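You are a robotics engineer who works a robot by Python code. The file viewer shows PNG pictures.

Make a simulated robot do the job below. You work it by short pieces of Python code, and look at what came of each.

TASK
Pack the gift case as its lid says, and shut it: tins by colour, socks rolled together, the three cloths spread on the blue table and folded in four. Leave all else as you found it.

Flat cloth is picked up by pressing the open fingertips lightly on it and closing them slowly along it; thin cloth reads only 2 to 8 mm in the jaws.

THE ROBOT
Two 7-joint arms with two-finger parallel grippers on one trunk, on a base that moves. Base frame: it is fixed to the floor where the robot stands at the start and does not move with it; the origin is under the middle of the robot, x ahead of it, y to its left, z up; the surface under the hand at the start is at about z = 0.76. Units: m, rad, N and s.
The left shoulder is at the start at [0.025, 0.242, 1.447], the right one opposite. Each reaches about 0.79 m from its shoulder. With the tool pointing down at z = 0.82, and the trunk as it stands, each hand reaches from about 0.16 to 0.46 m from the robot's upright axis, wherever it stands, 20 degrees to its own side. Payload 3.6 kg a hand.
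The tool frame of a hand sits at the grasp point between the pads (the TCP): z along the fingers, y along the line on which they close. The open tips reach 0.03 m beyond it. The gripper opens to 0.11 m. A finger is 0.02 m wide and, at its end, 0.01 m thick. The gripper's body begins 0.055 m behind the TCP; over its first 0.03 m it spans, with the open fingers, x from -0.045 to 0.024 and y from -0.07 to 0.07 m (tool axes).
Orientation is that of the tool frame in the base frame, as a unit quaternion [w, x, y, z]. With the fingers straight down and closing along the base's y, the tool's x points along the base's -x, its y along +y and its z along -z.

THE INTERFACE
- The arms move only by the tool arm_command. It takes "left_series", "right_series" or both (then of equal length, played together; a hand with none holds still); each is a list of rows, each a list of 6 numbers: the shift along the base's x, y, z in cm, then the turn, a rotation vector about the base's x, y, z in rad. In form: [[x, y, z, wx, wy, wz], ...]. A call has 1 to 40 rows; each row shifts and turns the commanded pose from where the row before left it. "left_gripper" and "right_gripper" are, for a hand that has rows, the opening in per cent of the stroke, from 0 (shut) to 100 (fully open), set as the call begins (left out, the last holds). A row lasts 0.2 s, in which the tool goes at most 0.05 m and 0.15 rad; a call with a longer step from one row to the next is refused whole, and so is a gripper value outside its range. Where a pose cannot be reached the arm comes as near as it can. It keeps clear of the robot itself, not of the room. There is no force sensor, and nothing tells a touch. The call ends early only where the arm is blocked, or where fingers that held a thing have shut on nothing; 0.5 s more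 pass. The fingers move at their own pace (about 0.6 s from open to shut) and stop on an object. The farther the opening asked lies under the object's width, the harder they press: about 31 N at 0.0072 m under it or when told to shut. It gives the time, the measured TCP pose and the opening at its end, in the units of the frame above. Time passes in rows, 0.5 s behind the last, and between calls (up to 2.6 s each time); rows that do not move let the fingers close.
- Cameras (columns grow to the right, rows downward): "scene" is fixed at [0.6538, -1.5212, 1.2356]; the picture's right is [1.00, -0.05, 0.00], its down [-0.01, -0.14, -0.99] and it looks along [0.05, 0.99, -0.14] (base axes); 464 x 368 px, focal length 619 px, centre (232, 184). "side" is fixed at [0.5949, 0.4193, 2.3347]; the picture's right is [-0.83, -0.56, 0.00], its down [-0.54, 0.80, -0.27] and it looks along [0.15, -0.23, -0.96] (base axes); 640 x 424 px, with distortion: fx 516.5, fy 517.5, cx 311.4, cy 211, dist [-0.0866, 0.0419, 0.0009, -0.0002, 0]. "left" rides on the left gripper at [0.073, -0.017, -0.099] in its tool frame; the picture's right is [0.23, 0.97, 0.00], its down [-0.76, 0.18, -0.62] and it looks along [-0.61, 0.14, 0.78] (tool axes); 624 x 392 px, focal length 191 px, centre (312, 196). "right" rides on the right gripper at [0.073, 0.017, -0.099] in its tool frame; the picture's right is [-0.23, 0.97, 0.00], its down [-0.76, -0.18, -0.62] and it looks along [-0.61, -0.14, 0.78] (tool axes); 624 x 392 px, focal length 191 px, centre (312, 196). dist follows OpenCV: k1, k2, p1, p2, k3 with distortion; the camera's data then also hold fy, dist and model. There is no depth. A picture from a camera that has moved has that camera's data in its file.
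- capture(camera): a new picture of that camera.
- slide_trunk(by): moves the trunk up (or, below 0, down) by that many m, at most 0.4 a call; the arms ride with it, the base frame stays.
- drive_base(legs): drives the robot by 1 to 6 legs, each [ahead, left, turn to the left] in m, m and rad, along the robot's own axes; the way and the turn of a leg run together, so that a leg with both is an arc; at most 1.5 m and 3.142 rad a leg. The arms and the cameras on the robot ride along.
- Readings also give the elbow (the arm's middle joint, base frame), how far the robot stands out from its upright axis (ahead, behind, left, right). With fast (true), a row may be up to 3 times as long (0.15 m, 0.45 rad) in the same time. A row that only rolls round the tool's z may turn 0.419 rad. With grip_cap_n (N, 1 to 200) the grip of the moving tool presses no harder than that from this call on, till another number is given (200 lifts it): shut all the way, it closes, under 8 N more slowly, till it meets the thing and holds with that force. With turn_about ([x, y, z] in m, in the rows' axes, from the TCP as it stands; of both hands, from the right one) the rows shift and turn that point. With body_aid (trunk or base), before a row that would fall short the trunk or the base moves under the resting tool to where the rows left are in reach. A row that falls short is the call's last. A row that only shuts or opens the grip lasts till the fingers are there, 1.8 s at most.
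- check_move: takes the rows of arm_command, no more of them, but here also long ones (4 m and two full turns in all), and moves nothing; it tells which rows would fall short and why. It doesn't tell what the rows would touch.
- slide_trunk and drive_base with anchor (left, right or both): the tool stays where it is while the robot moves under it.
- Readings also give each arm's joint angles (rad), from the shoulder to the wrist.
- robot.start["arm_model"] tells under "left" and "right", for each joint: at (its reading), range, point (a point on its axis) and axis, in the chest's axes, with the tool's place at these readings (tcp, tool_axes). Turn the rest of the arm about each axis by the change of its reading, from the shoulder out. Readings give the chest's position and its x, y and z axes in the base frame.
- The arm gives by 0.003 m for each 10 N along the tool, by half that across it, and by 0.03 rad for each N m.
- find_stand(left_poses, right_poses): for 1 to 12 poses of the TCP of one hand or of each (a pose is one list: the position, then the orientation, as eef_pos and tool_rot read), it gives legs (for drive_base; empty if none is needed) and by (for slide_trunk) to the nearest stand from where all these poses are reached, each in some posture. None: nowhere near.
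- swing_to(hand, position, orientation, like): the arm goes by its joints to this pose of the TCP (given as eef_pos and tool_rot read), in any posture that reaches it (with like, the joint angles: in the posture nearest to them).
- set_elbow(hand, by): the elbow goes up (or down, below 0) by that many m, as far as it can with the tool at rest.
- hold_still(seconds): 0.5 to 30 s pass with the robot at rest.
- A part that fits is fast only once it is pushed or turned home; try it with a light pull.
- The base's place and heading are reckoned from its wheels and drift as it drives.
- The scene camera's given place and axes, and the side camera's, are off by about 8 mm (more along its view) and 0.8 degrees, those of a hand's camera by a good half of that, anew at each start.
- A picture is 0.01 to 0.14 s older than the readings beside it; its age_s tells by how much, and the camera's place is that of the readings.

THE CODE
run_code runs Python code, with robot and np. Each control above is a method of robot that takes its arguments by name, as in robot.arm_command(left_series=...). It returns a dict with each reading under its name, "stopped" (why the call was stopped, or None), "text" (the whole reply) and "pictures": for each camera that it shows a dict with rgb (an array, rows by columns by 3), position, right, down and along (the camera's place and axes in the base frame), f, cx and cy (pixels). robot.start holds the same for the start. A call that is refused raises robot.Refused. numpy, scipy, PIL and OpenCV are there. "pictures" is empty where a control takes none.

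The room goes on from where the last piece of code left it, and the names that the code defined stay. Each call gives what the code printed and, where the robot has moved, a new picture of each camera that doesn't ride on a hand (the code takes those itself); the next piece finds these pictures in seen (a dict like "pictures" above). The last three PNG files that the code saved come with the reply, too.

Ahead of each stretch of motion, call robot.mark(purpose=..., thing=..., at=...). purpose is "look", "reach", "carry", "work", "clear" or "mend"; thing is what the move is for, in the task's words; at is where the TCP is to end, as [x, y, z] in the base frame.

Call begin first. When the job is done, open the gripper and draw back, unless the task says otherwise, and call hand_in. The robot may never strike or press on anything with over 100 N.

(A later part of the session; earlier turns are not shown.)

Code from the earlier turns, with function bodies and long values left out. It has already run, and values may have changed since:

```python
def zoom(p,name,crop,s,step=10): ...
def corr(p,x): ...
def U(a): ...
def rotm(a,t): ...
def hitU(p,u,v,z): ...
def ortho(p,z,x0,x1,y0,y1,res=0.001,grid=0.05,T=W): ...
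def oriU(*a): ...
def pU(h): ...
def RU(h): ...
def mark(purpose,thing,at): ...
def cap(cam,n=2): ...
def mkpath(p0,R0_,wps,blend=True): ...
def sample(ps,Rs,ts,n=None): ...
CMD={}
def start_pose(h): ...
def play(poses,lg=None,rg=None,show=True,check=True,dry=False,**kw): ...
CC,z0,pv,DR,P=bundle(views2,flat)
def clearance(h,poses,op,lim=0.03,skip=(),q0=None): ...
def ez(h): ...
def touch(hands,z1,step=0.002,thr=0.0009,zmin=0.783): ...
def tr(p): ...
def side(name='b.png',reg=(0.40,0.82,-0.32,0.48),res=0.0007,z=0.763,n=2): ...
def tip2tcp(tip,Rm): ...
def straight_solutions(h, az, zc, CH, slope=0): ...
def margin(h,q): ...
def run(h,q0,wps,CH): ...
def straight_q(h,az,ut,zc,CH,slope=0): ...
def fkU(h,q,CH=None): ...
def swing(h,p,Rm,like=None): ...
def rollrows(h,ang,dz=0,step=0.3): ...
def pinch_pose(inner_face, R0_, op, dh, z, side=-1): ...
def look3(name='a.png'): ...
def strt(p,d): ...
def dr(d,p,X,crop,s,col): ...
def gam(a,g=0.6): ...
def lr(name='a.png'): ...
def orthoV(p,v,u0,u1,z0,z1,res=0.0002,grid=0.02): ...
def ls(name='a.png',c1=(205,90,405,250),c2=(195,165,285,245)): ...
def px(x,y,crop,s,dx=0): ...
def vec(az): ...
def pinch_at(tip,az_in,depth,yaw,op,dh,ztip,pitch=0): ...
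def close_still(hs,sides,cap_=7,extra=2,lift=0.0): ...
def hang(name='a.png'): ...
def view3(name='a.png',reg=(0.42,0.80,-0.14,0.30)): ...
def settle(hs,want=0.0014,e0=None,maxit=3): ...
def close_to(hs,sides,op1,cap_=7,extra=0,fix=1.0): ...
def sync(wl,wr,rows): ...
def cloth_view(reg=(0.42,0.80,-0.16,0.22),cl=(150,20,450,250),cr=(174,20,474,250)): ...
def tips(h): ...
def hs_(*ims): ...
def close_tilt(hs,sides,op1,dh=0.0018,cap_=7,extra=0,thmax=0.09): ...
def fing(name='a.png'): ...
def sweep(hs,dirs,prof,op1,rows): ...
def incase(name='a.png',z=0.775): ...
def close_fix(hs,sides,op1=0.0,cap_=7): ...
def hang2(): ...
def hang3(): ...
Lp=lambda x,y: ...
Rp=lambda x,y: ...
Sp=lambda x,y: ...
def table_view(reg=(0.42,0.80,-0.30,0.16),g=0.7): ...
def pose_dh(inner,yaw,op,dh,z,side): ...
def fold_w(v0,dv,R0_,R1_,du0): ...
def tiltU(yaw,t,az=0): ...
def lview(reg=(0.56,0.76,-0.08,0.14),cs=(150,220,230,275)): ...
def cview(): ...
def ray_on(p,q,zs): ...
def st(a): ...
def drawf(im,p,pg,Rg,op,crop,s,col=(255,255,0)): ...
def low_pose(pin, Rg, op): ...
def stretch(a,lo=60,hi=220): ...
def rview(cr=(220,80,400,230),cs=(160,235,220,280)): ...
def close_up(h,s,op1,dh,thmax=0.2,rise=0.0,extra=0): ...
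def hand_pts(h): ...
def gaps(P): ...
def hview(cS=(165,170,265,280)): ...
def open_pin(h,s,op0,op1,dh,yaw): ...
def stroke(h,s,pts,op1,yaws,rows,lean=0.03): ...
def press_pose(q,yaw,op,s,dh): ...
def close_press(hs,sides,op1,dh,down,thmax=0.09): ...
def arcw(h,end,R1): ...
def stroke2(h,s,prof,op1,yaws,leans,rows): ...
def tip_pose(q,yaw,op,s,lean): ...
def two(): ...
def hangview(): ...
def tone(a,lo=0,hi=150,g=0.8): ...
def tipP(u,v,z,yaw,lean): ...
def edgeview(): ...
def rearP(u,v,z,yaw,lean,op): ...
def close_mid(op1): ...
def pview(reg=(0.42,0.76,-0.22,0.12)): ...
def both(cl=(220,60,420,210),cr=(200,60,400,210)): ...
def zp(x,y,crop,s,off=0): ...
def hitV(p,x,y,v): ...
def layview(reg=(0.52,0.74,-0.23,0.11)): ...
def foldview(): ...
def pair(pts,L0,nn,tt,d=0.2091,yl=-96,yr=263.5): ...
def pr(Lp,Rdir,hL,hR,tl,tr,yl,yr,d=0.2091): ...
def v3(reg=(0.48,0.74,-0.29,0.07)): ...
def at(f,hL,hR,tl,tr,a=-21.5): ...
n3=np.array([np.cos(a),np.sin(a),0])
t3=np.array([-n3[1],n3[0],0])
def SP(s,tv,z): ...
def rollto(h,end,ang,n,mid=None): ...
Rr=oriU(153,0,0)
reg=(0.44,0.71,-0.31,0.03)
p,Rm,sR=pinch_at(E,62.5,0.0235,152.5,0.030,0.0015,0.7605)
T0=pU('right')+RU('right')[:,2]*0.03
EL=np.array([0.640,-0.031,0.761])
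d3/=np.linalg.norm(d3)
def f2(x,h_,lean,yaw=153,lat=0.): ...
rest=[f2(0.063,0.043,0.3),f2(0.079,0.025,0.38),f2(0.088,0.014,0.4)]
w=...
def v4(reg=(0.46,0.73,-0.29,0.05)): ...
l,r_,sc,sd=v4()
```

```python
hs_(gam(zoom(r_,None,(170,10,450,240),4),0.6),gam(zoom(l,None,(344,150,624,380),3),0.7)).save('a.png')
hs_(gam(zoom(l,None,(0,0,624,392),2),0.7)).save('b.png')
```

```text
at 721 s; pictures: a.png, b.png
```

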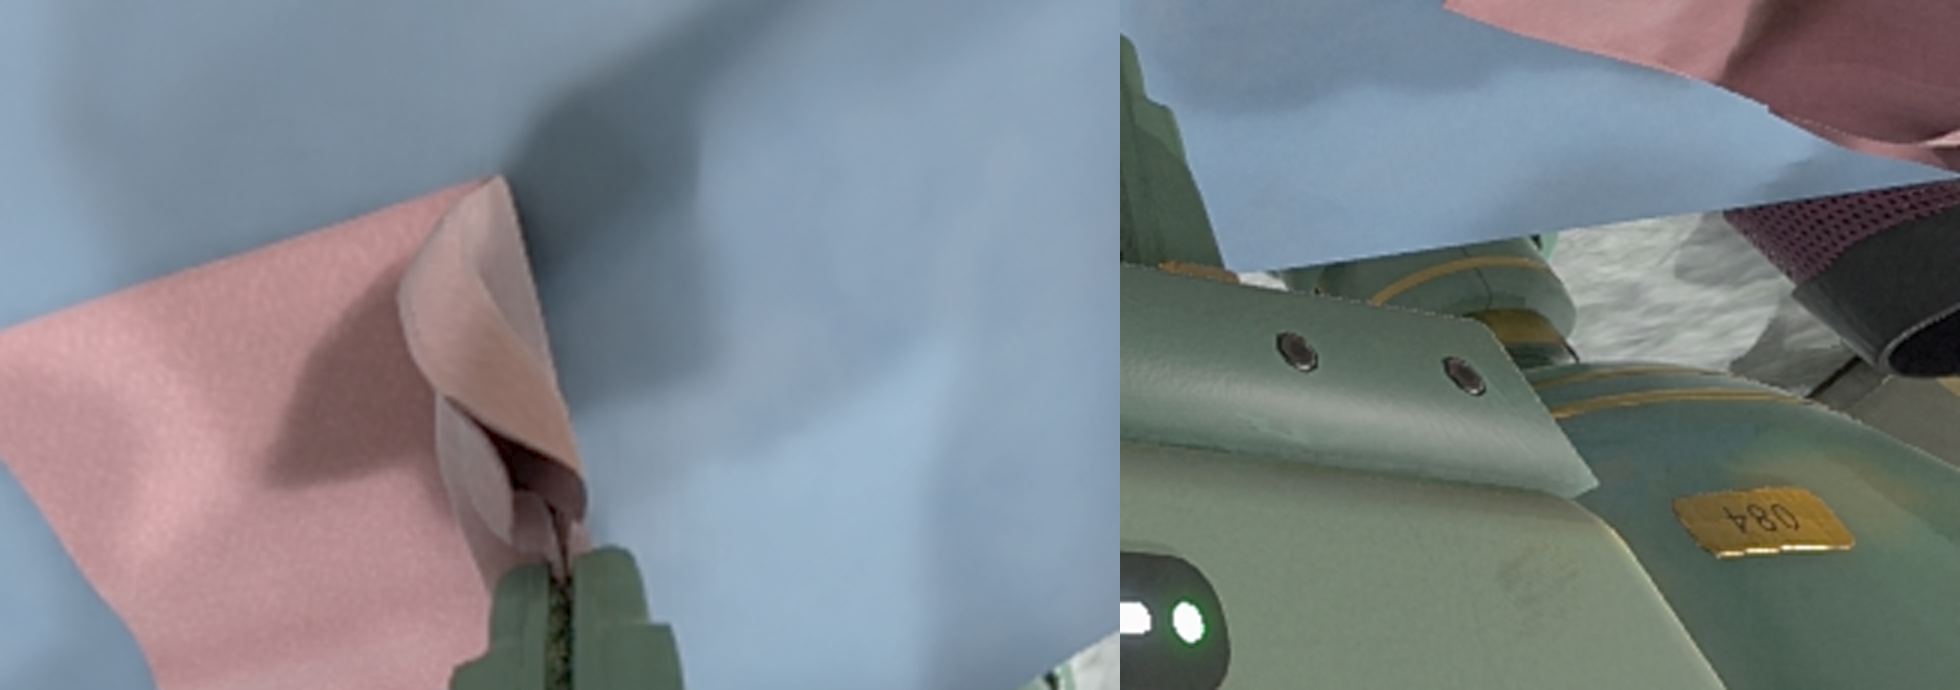

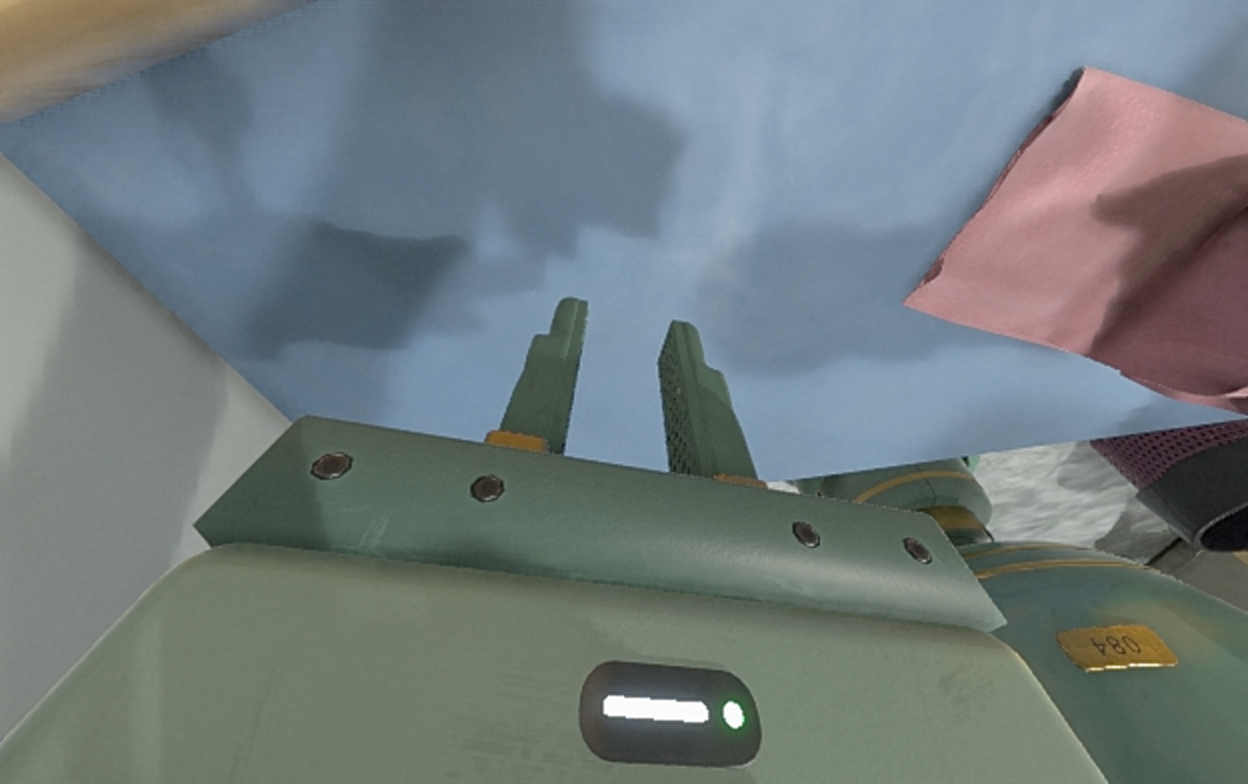

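```python
FL=hitU(l,1086/2,68/2,0.768); ALp=hitU(l,904/2,303/2,0.764); print(FL.round(3),ALp.round(3))
def st(X,O=np.array([0.586,-0.005,0])): X=np.array(X); X=X-O; return round(float(X@n3),4),round(float(-X@t3),4)
for z in (0.763,0.77,0.78): print(z,st(hitU(r_,170+500/4,10+175/4,z)),st(hitU(sc,138+(1490-895)/10,215+588/10,z)),st(hitU(sc,138+(1010-895)/10,215+545/10,z)))
print('left end',st(FL),st(ALp),'tips',st(pU('right')+RU('right')[:,2]*0.03))
print('near edge in left cam',[st(hitU(l,x/2,y/2,0.766)) for x,y in((1085,357),(1120,372))])
hs_(gam(ortho(r_,0.765,0.46,0.73,-0.29,0.05,res=0.00038),0.7),gam(ortho(l,0.765,0.46,0.73,-0.29,0.05,res=0.00038),0.7)).save('a.png')
```

```text
[ 0.69  -0.06   0.768] [ 0.585 -0.008  0.764]
0.763 (0.1242, 0.1359) (0.1189, 0.1413) (-0.0083, 0.1323)
0.77 (0.1244, 0.1362) (0.1245, 0.1625) (-0.0008, 0.1536)
0.78 (0.1245, 0.1364) (0.1327, 0.1928) (0.01, 0.1841)
left end (0.1175, 0.0021) (0.0006, 0.0026) tips (0.0595, 0.132)
near edge in left cam [(-0.0053, 0.1505), (-0.0099, 0.1872)]
at 721 s; pictures: a.png
```

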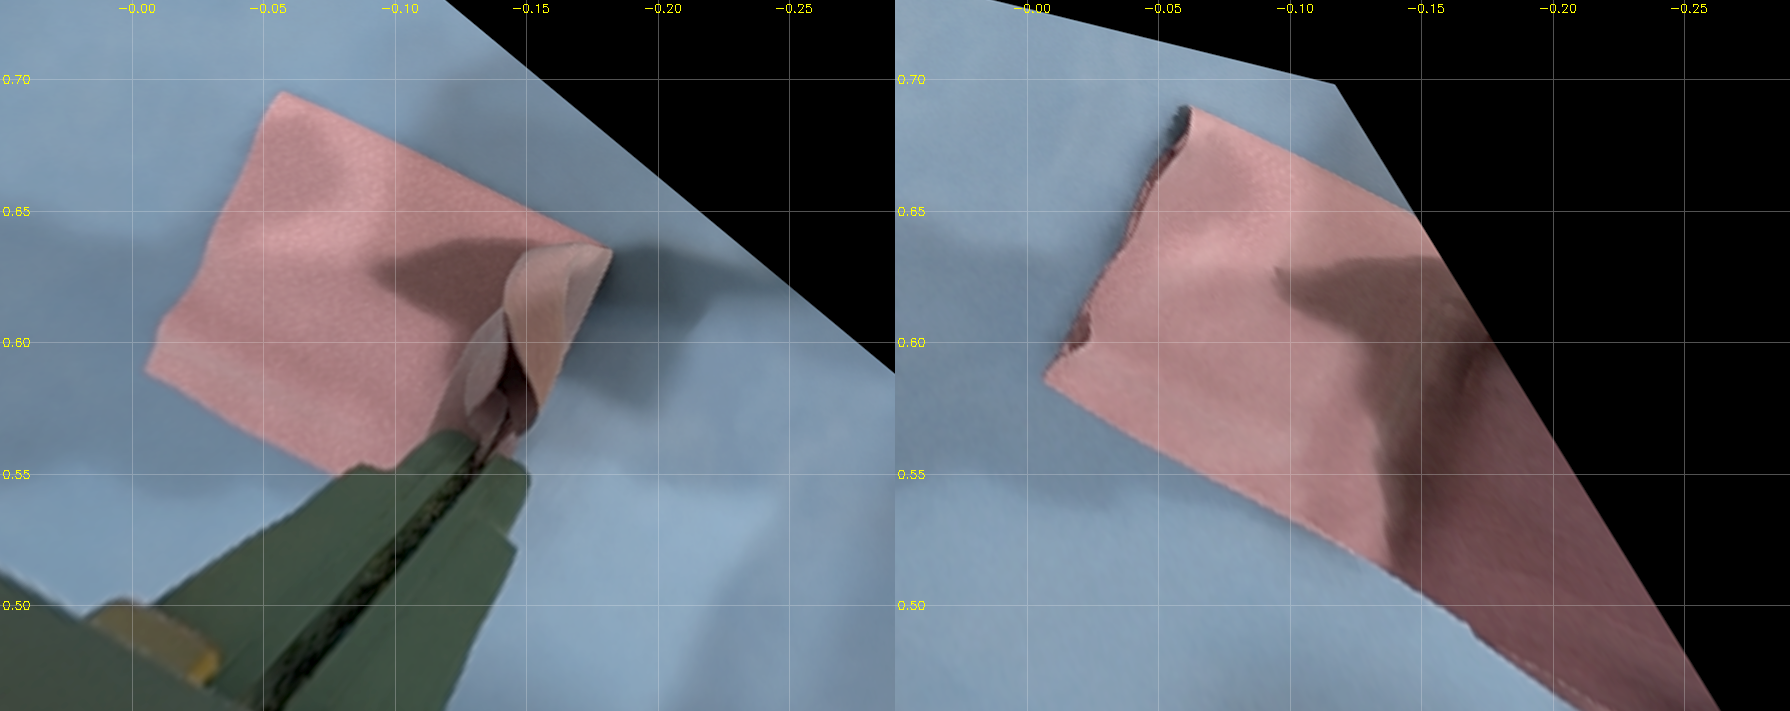

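```python
play({'right':[f2(0.0,0.091,0.07),f2(0.012,0.094,0.1),f2(0.028,0.089,0.13)]})
def v4(reg=(0.46,0.73,-0.29,0.05)):
    l=corr(cap('left',3),CC['left']); r_=corr(cap('right',3),CC['right']); sc=corr(cap('scene',8),CC['scene']); sd=corr(cap('side',4),CC['side'])
    hs_(gam(zoom(r_,None,(190,20,450,220),4),0.6),gam(zoom(l,None,(424,10,624,210),4),0.7)).save('a.png')
    hs_(gam(ortho(sd,0.763,*reg,res=0.00038),0.7),gam(zoom(sc,None,(138,215,228,288),10),0.7)).save('b.png')
    hs_(gam(ortho(r_,0.765,*reg,res=0.00038),0.7),gam(ortho(l,0.765,*reg,res=0.00038),0.7)).save('c.png'); return l,r_,sc,sd
l,r_,sc,sd=v4()
```

```text
right err mm [-0.1  0.4 -1. ] rot [-0.005 -0.003 -0.003]
t 722.2 base [ 0.1876 -0.1346] 2.0 chest [ 0.2478 -0.131   1.171 ] out [0.58, 0.31, 0.54, 0.31]
  left [0.6601 0.1572 0.889 ] z [-0. -0. -1.] y [-0.45 -0.89  0.  ] open 0.0297 elbow [0.47 0.34 1.19] q [ 1.91  0.88 -2.1   1.82 -1.94  1.38  0.02]
  right [ 0.5986 -0.1118  0.8787] z [-0.06 -0.12 -0.99] y [-0.45 -0.88  0.13] open 0.0027 elbow [ 0.57 -0.38  1.05] q [ 1.34  0.13 -1.44  1.66  2.04 -2.25 -0.34]
at 722 s; pictures: scene, side, a.png, b.png, c.png
```

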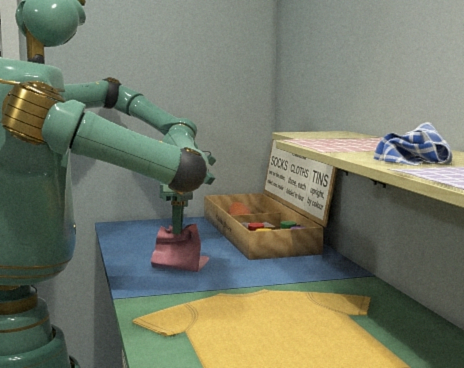

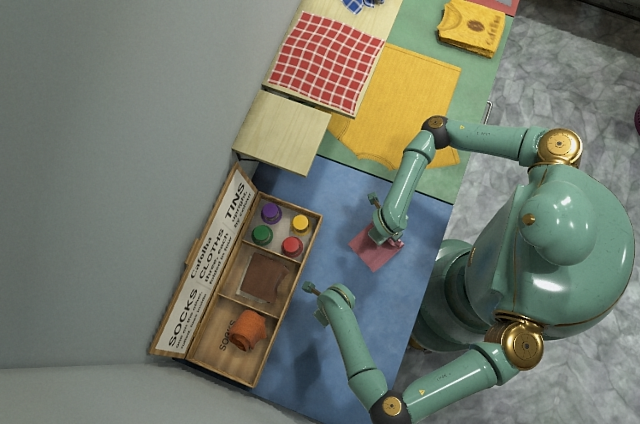

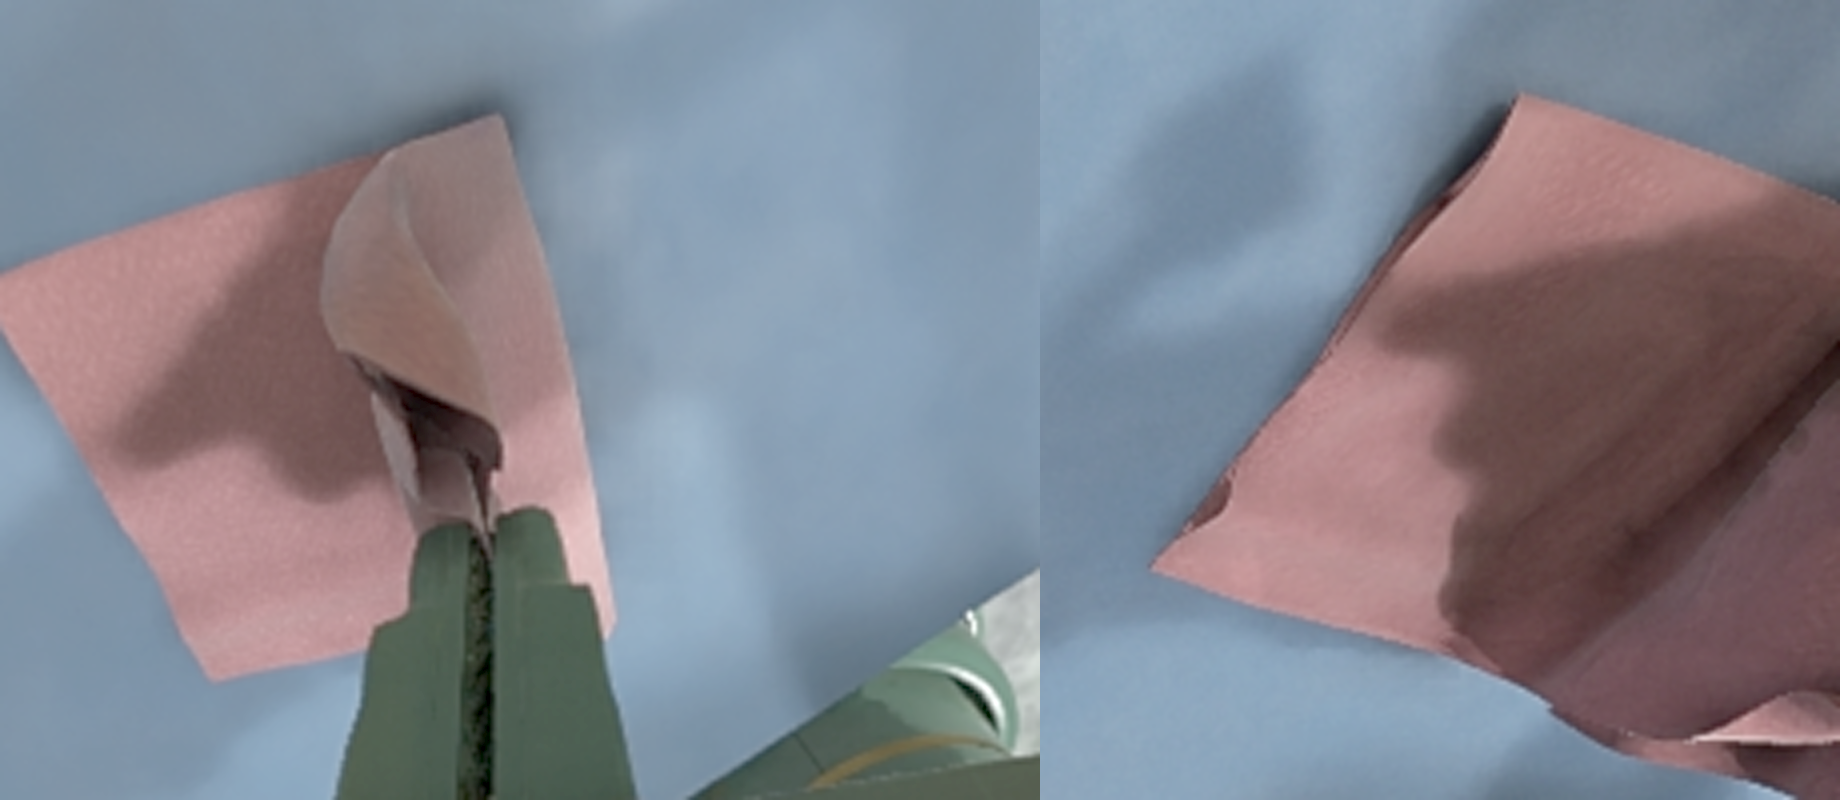

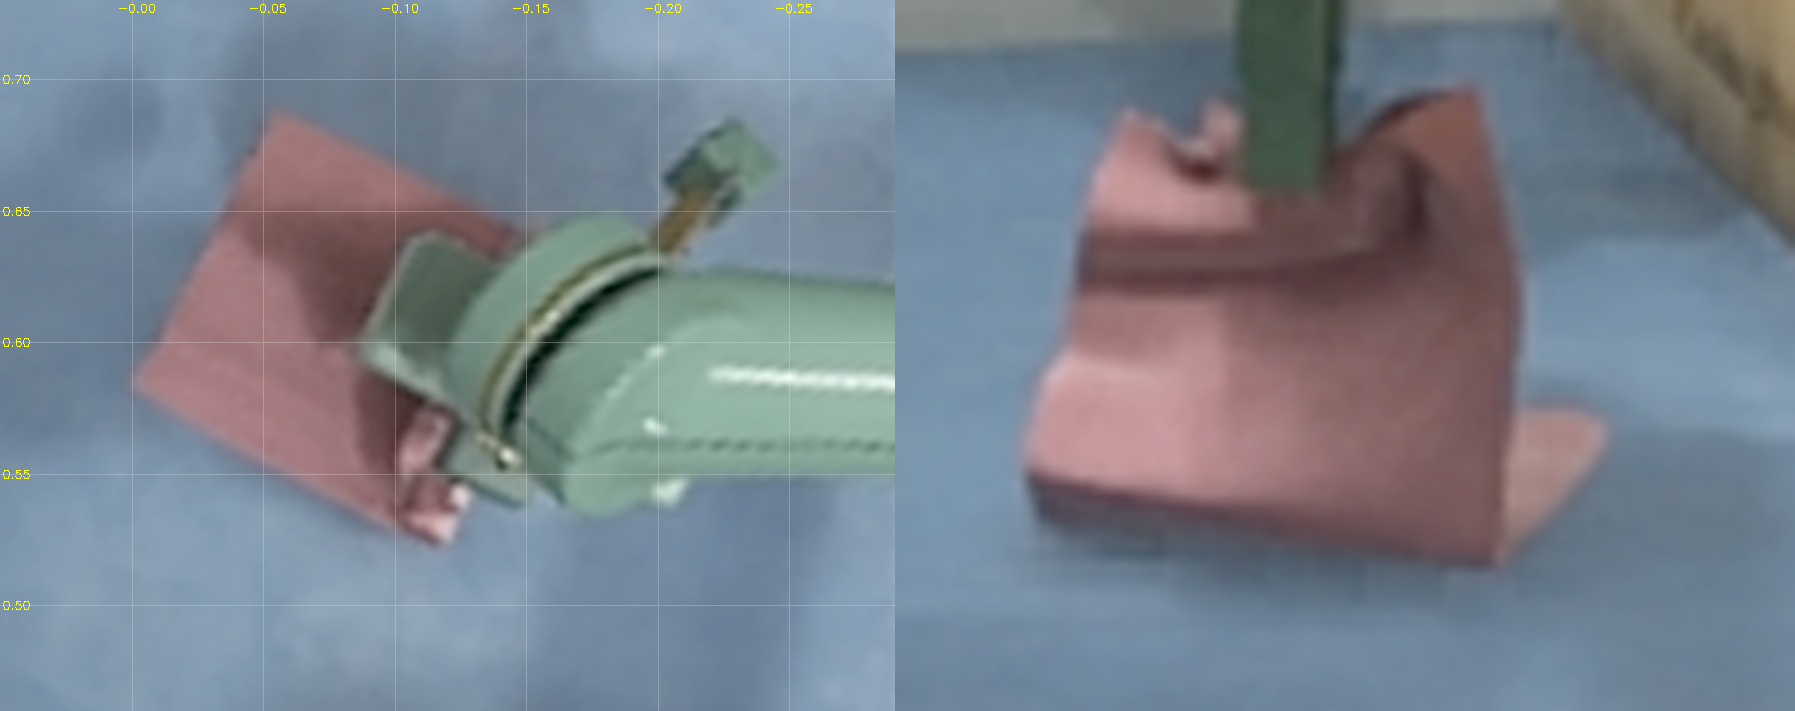

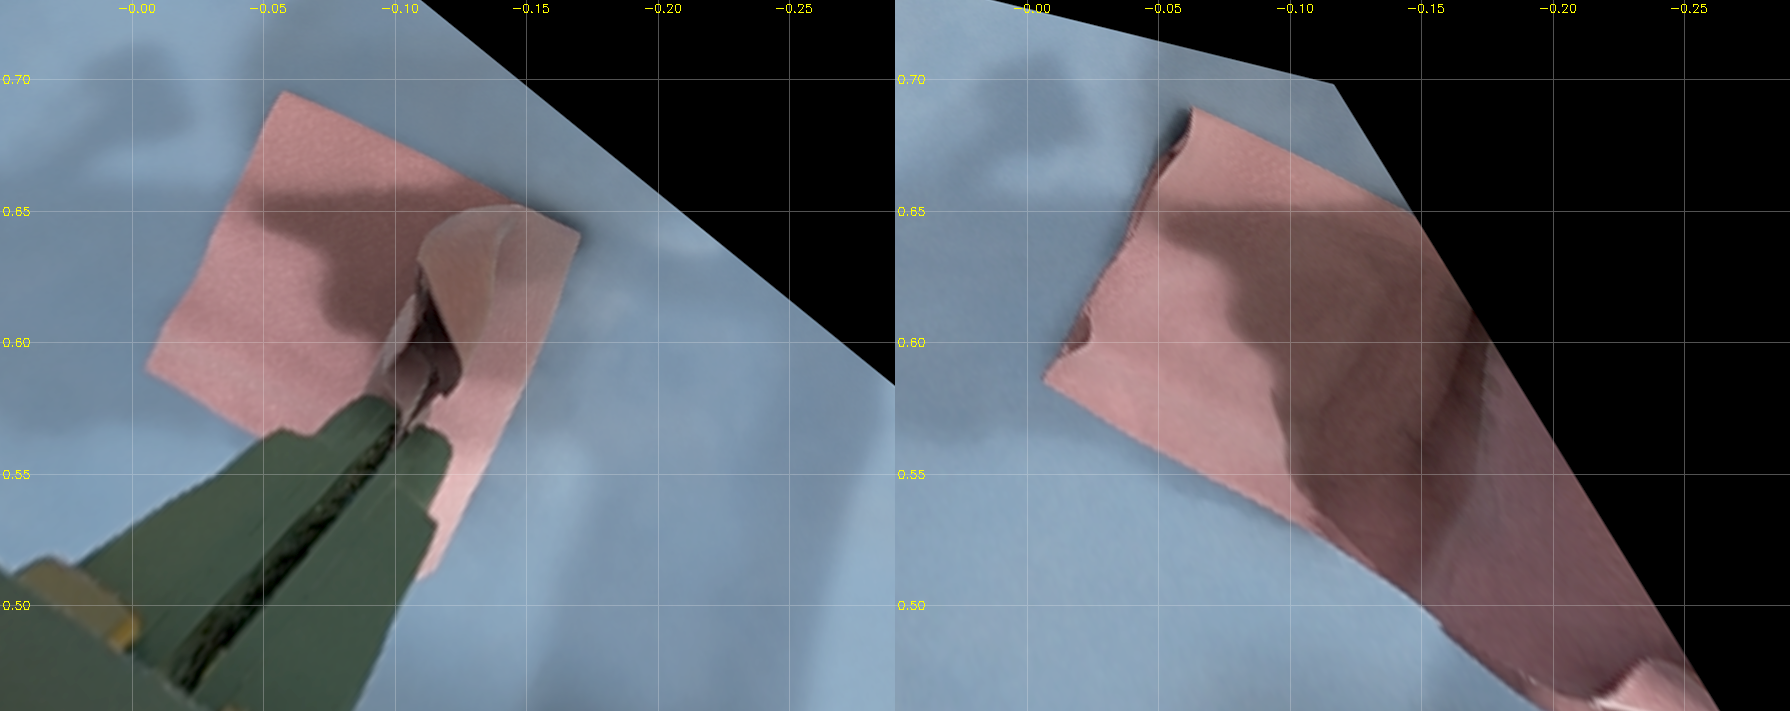

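```python
w=[f2(0.050,0.073,0.17),f2(0.068,0.052,0.22),f2(0.081,0.031,0.26),f2(0.088,0.017,0.28)]
print(gaps({'left':[start_pose('left')]*4,'right':w}))
play({'right':w})
l,r_,sc,sd=v4()
```

```text
[0.112, 0.085, 0.06, 0.047]
right err mm [-0.7 -1.2 -1.3] rot [-0.001 -0.006 -0.002]
t 723.6 base [ 0.1876 -0.1347] 2.0 chest [ 0.2476 -0.1314  1.1714] out [0.58, 0.31, 0.54, 0.3]
  left [0.6602 0.1569 0.8892] z [-0. -0. -1.] y [-0.45 -0.89  0.  ] open 0.0297 elbow [0.47 0.34 1.19] q [ 1.91  0.88 -2.1   1.82 -1.94  1.38  0.02]
  right [ 0.6272 -0.056   0.8055] z [-0.12 -0.25 -0.96] y [-0.44 -0.86  0.27] open 0.0027 elbow [ 0.53 -0.27  1.02] q [ 1.21 -0.2  -1.43  1.02  1.84 -2.23 -0.63]
at 724 s; pictures: scene, side, a.png, b.png, c.png
```

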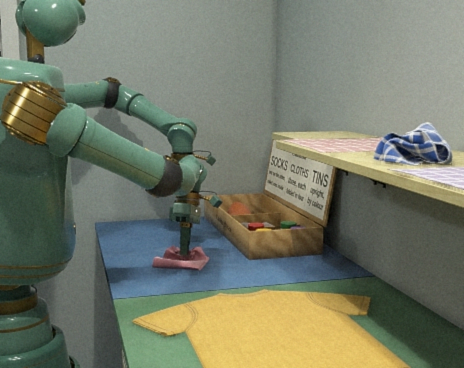

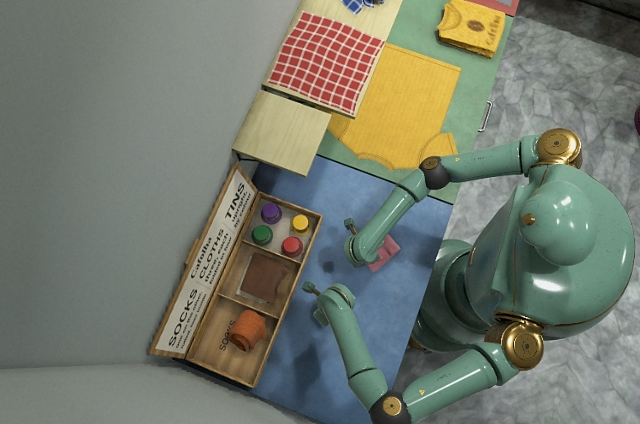

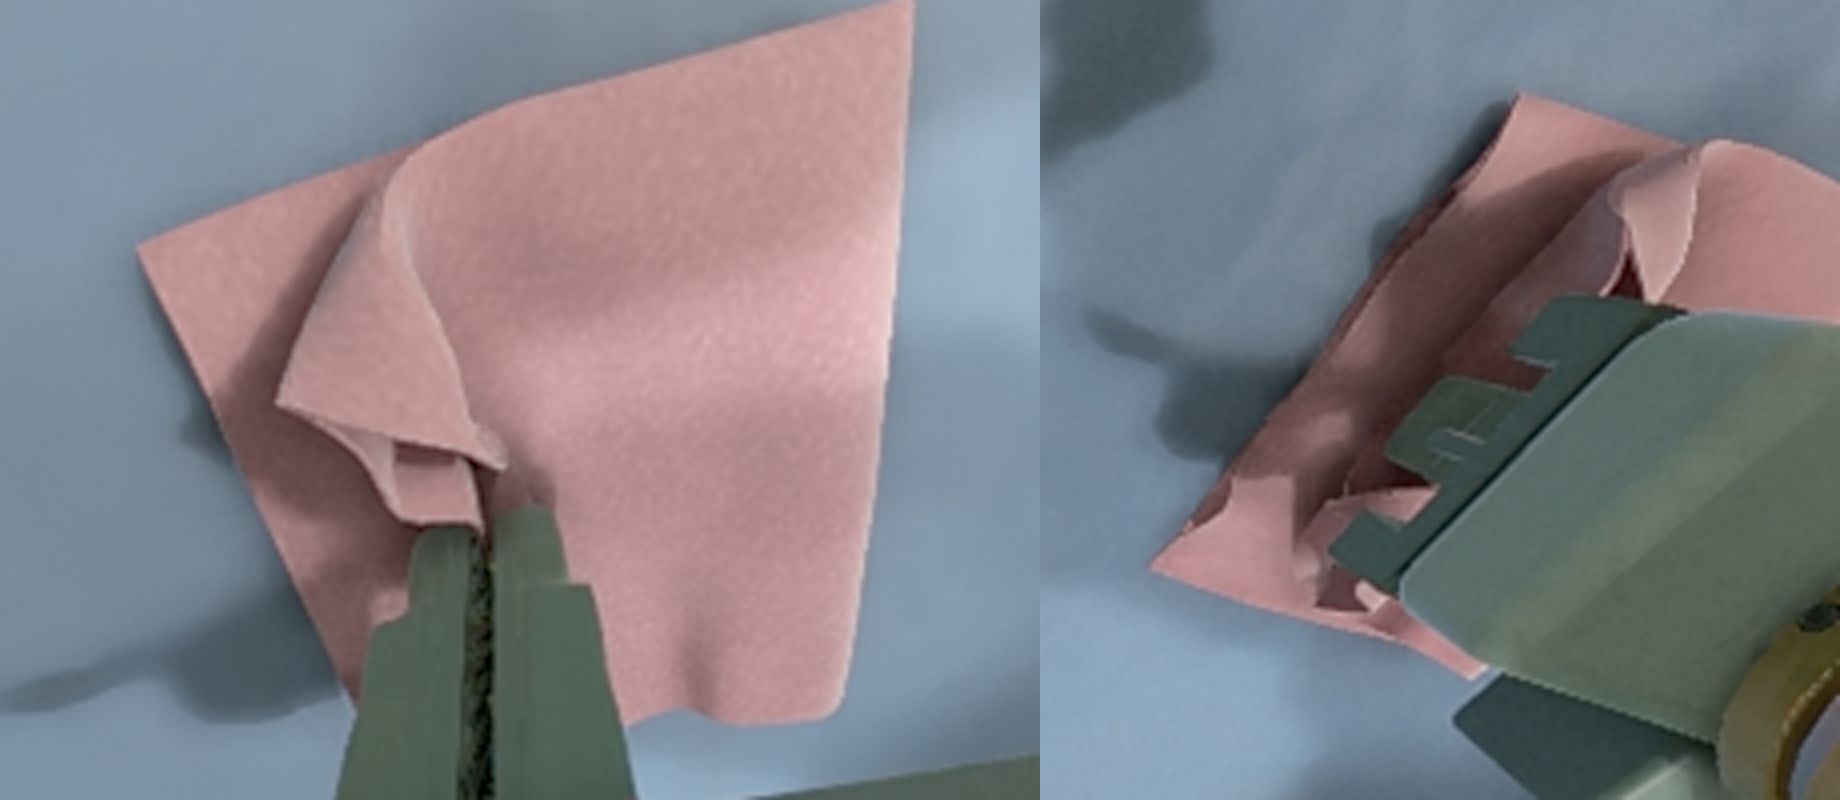

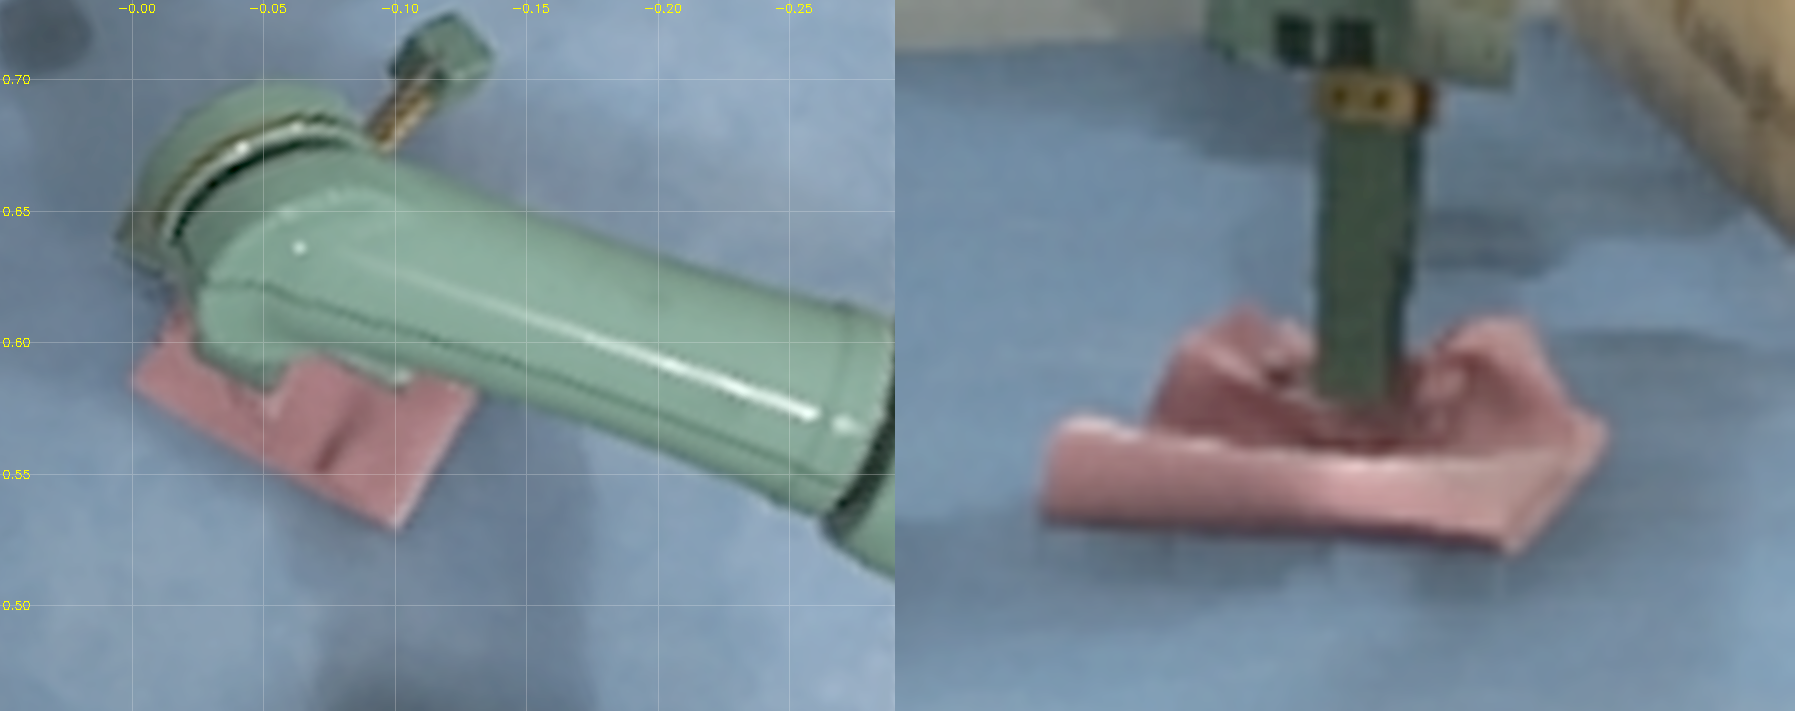

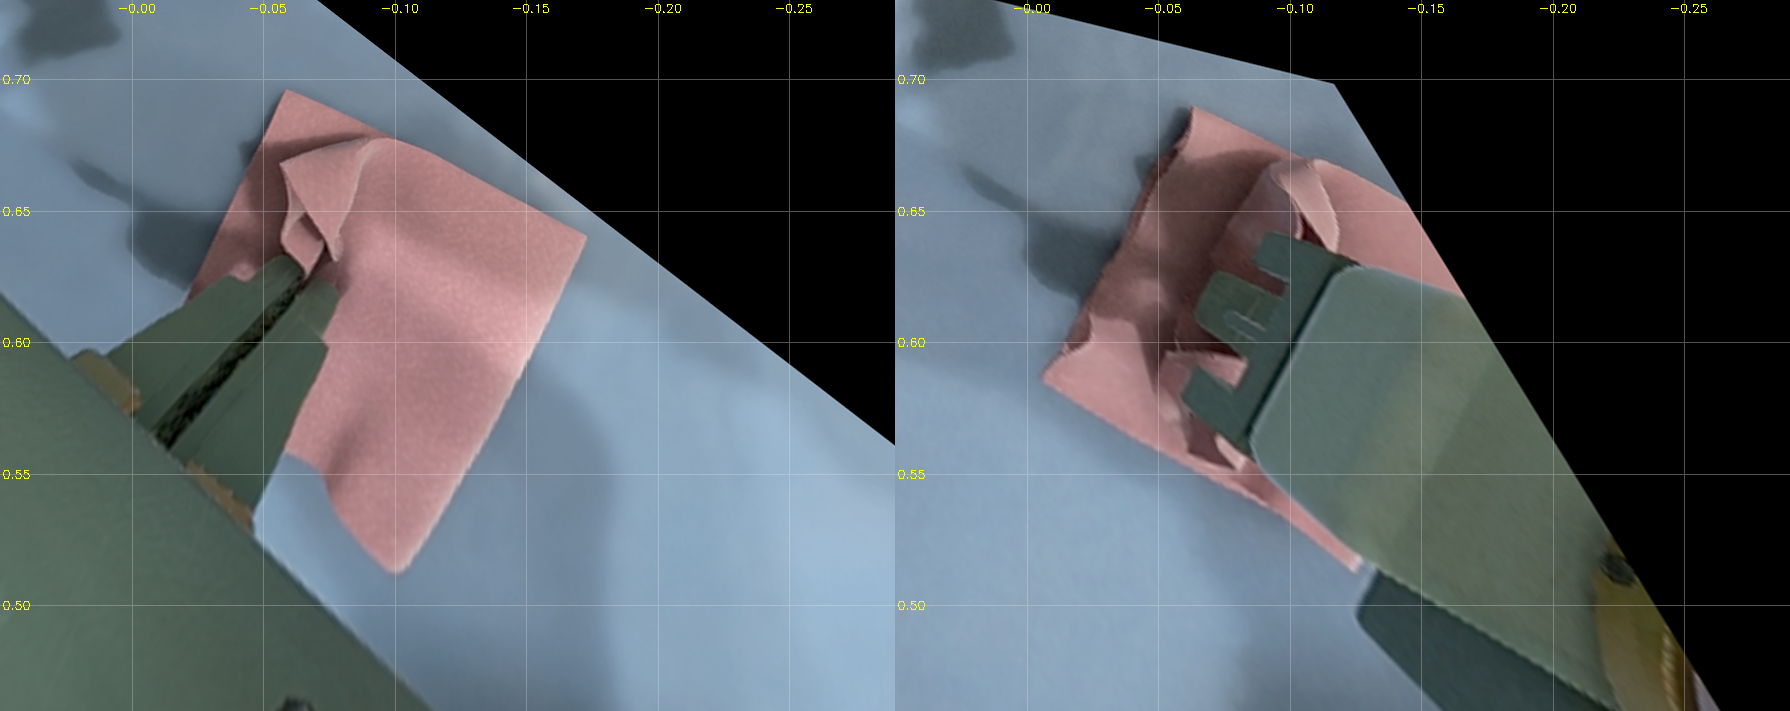

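```python
play({'right':[f2(0.093,0.0125,0.28)]},show=False)
q=T0+d3*(0.098+0.091); 
P=[tip_pose(np.r_[q[:2],z],153,op,1,lean) for z,op,lean in((0.7785,0.014,-0.19),(0.776,0.014,-0.1))]
play({'right':P},rg=0.014,grip_cap_n=20,show=False)
P=[tip_pose(np.r_[q[:2],z],153,0.04,1,lean) for z,lean in((0.775,0.0),(0.773,0.06))]
print(gaps({'left':[start_pose('left')]*2,'right':P}))
play({'right':P},rg=0.04)
l,r_,sc,sd=v4()
```

```text
[0.083, 0.089]
right err mm [-0.6 -0.4 -0.6] rot [ 0.001 -0.005  0.001]
t 725.8 base [ 0.1876 -0.1346] 2.0 chest [ 0.2474 -0.1311  1.1714] out [0.58, 0.31, 0.54, 0.3]
  left [0.66   0.1571 0.8891] z [-0. -0. -1.] y [-0.45 -0.89  0.  ] open 0.0297 elbow [0.47 0.34 1.19] q [ 1.91  0.88 -2.1   1.82 -1.94  1.38  0.02]
  right [ 0.6331 -0.0438  0.8035] z [ 0.03  0.05 -1.  ] y [-0.45 -0.89 -0.06] open 0.0396 elbow [ 0.53 -0.33  0.99] q [ 1.12 -0.02 -1.35  1.35  1.52 -1.91 -0.74]
at 726 s; pictures: scene, side, a.png, b.png, c.png
```

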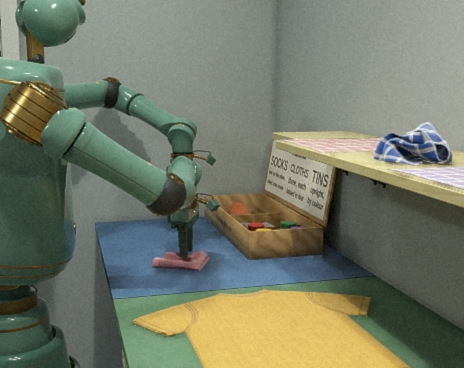

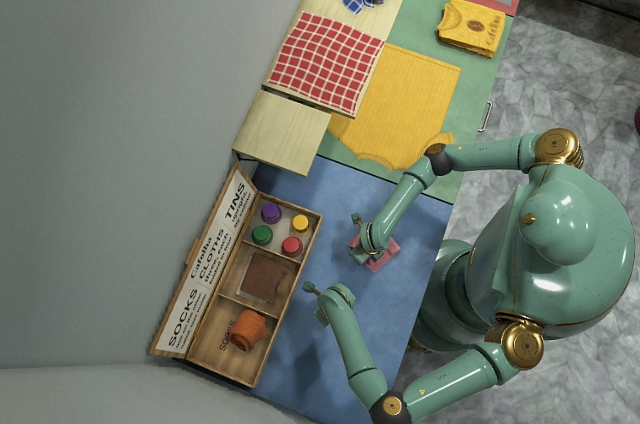

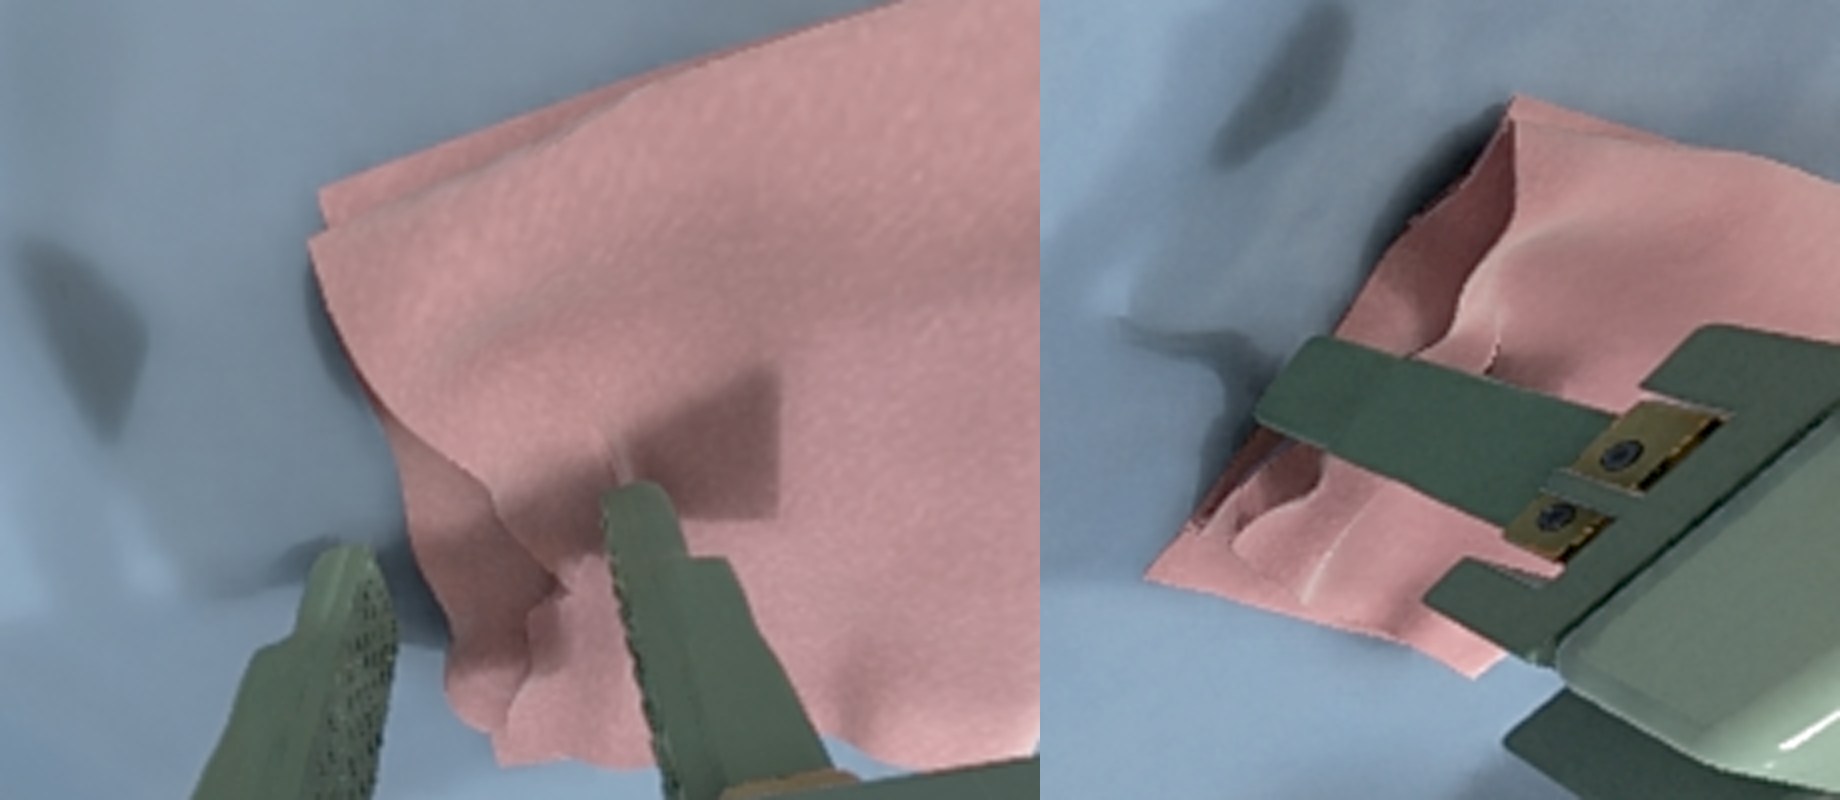

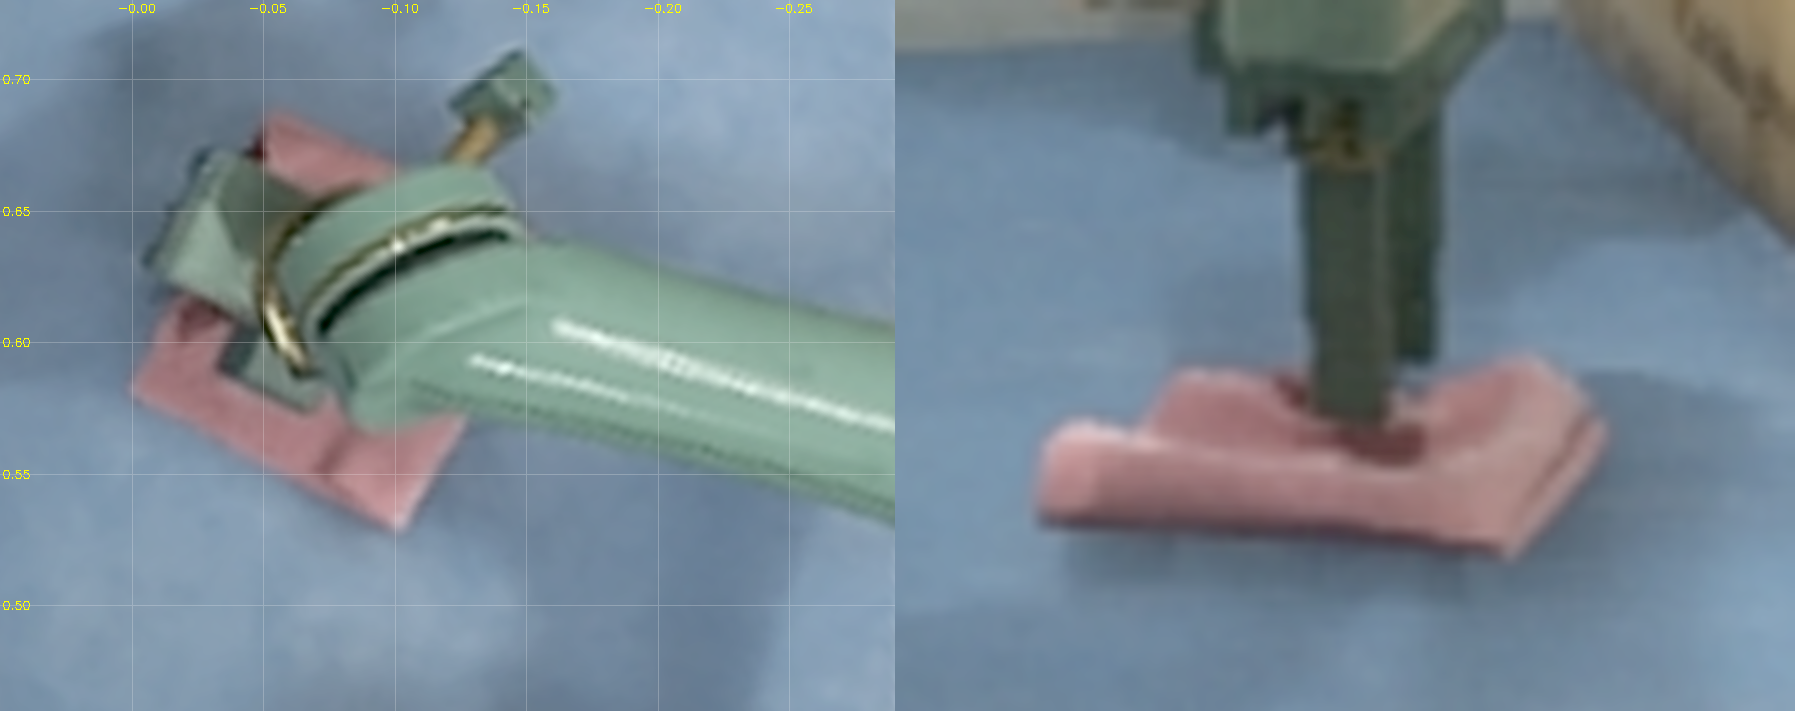

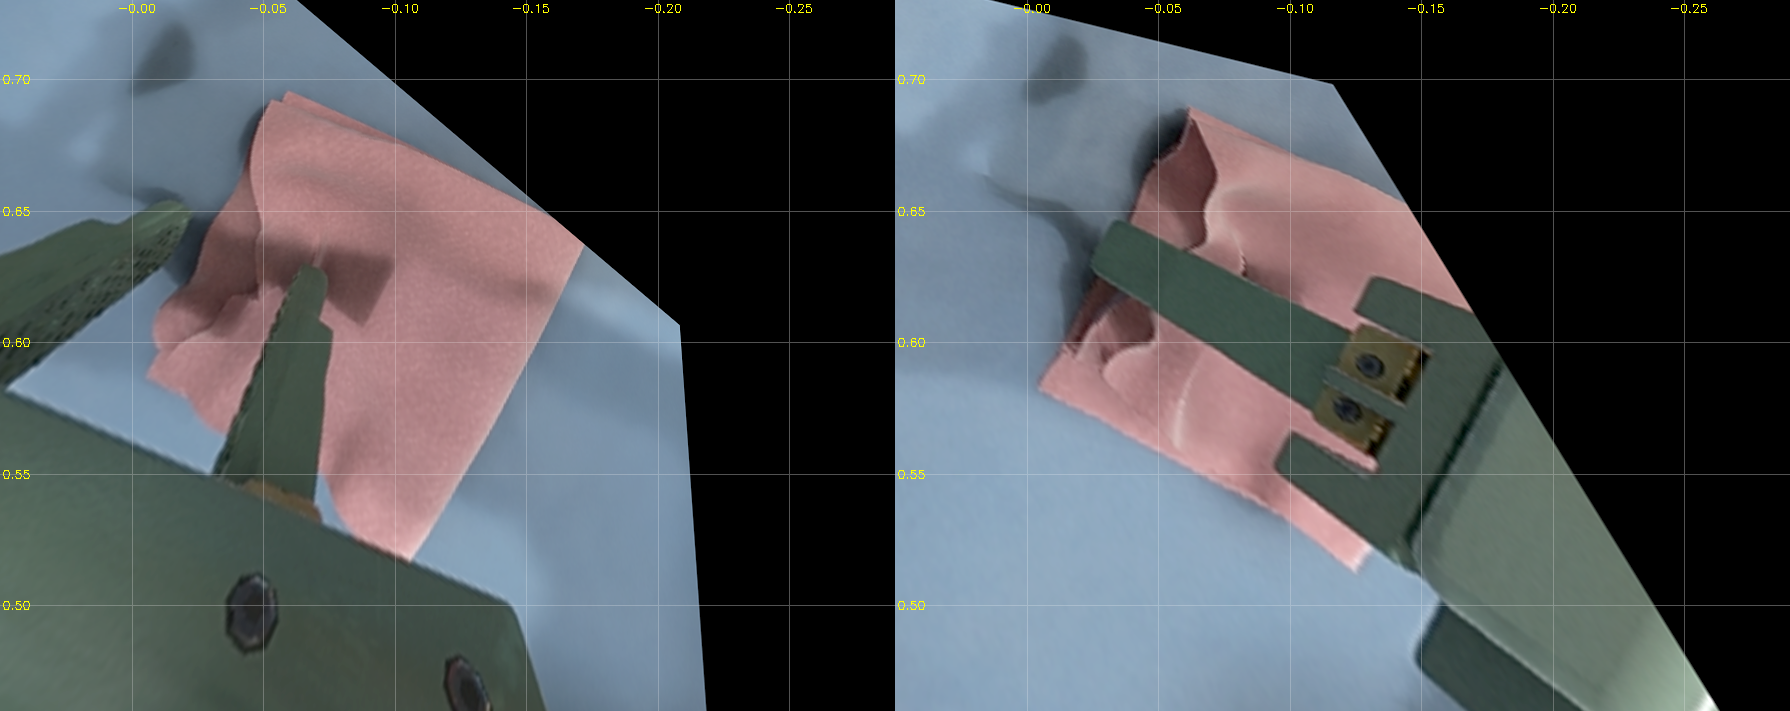

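```python
P=[tip_pose(np.r_[(q+d3*d)[:2],z],153,0.04,1,0.06) for d,z in((0.002,0.7685),(0.010,0.767),(0.019,0.767),(0.023,0.78),(0.018,0.805))]
CM0=CMD['right']
P+=sample(*mkpath(*P[-1],[([0.60,-0.11,0.875],Rr,0.04),([0.52,-0.28,0.885],Rr,0.045)]))
print(min(gaps({'left':[start_pose('left')]*len(P),'right':P})))
mark('clear','pink cloth',[0.52,-0.28,0.885])
play({'right':P})
l=corr(cap('left',4),CC['left']); r_=corr(cap('right',4),CC['right']); sc=corr(cap('scene',10),CC['scene']); sd=corr(cap('side',6),CC['side'])
rg_=(0.49,0.73,-0.21,0.03)
hs_(gam(ortho(sd,0.77,*rg_,res=0.0003),0.7),gam(ortho(l,0.765,*rg_,res=0.0003),0.7)).save('a.png')
hs_(gam(zoom(sc,None,(143,235,218,280),14),0.7),gam(zoom(l,None,(434,20,624,200),4),0.7)).save('b.png')
```

```text
0.064
right err mm [-0.4 -0.1 -0.8] rot [-0.002  0.001 -0.002]
t 728.7 base [ 0.1876 -0.1346] 2.1 chest [ 0.2476 -0.131   1.1719] out [0.58, 0.31, 0.54, 0.51]
  left [0.6602 0.1573 0.8887] z [-0. -0. -1.] y [-0.45 -0.89  0.  ] open 0.0297 elbow [0.47 0.34 1.2 ] q [ 1.93  0.87 -2.12  1.82 -1.92  1.36  0.02]
  right [ 0.5196 -0.2801  0.8842] z [-0. -0. -1.] y [-0.46 -0.89  0.  ] open 0.0396 elbow [ 0.49 -0.57  1.04] q [ 1.16  0.79 -1.34  2.38  1.89 -2.13 -0.38]
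at 729 s; pictures: scene, side, a.png, b.png
```

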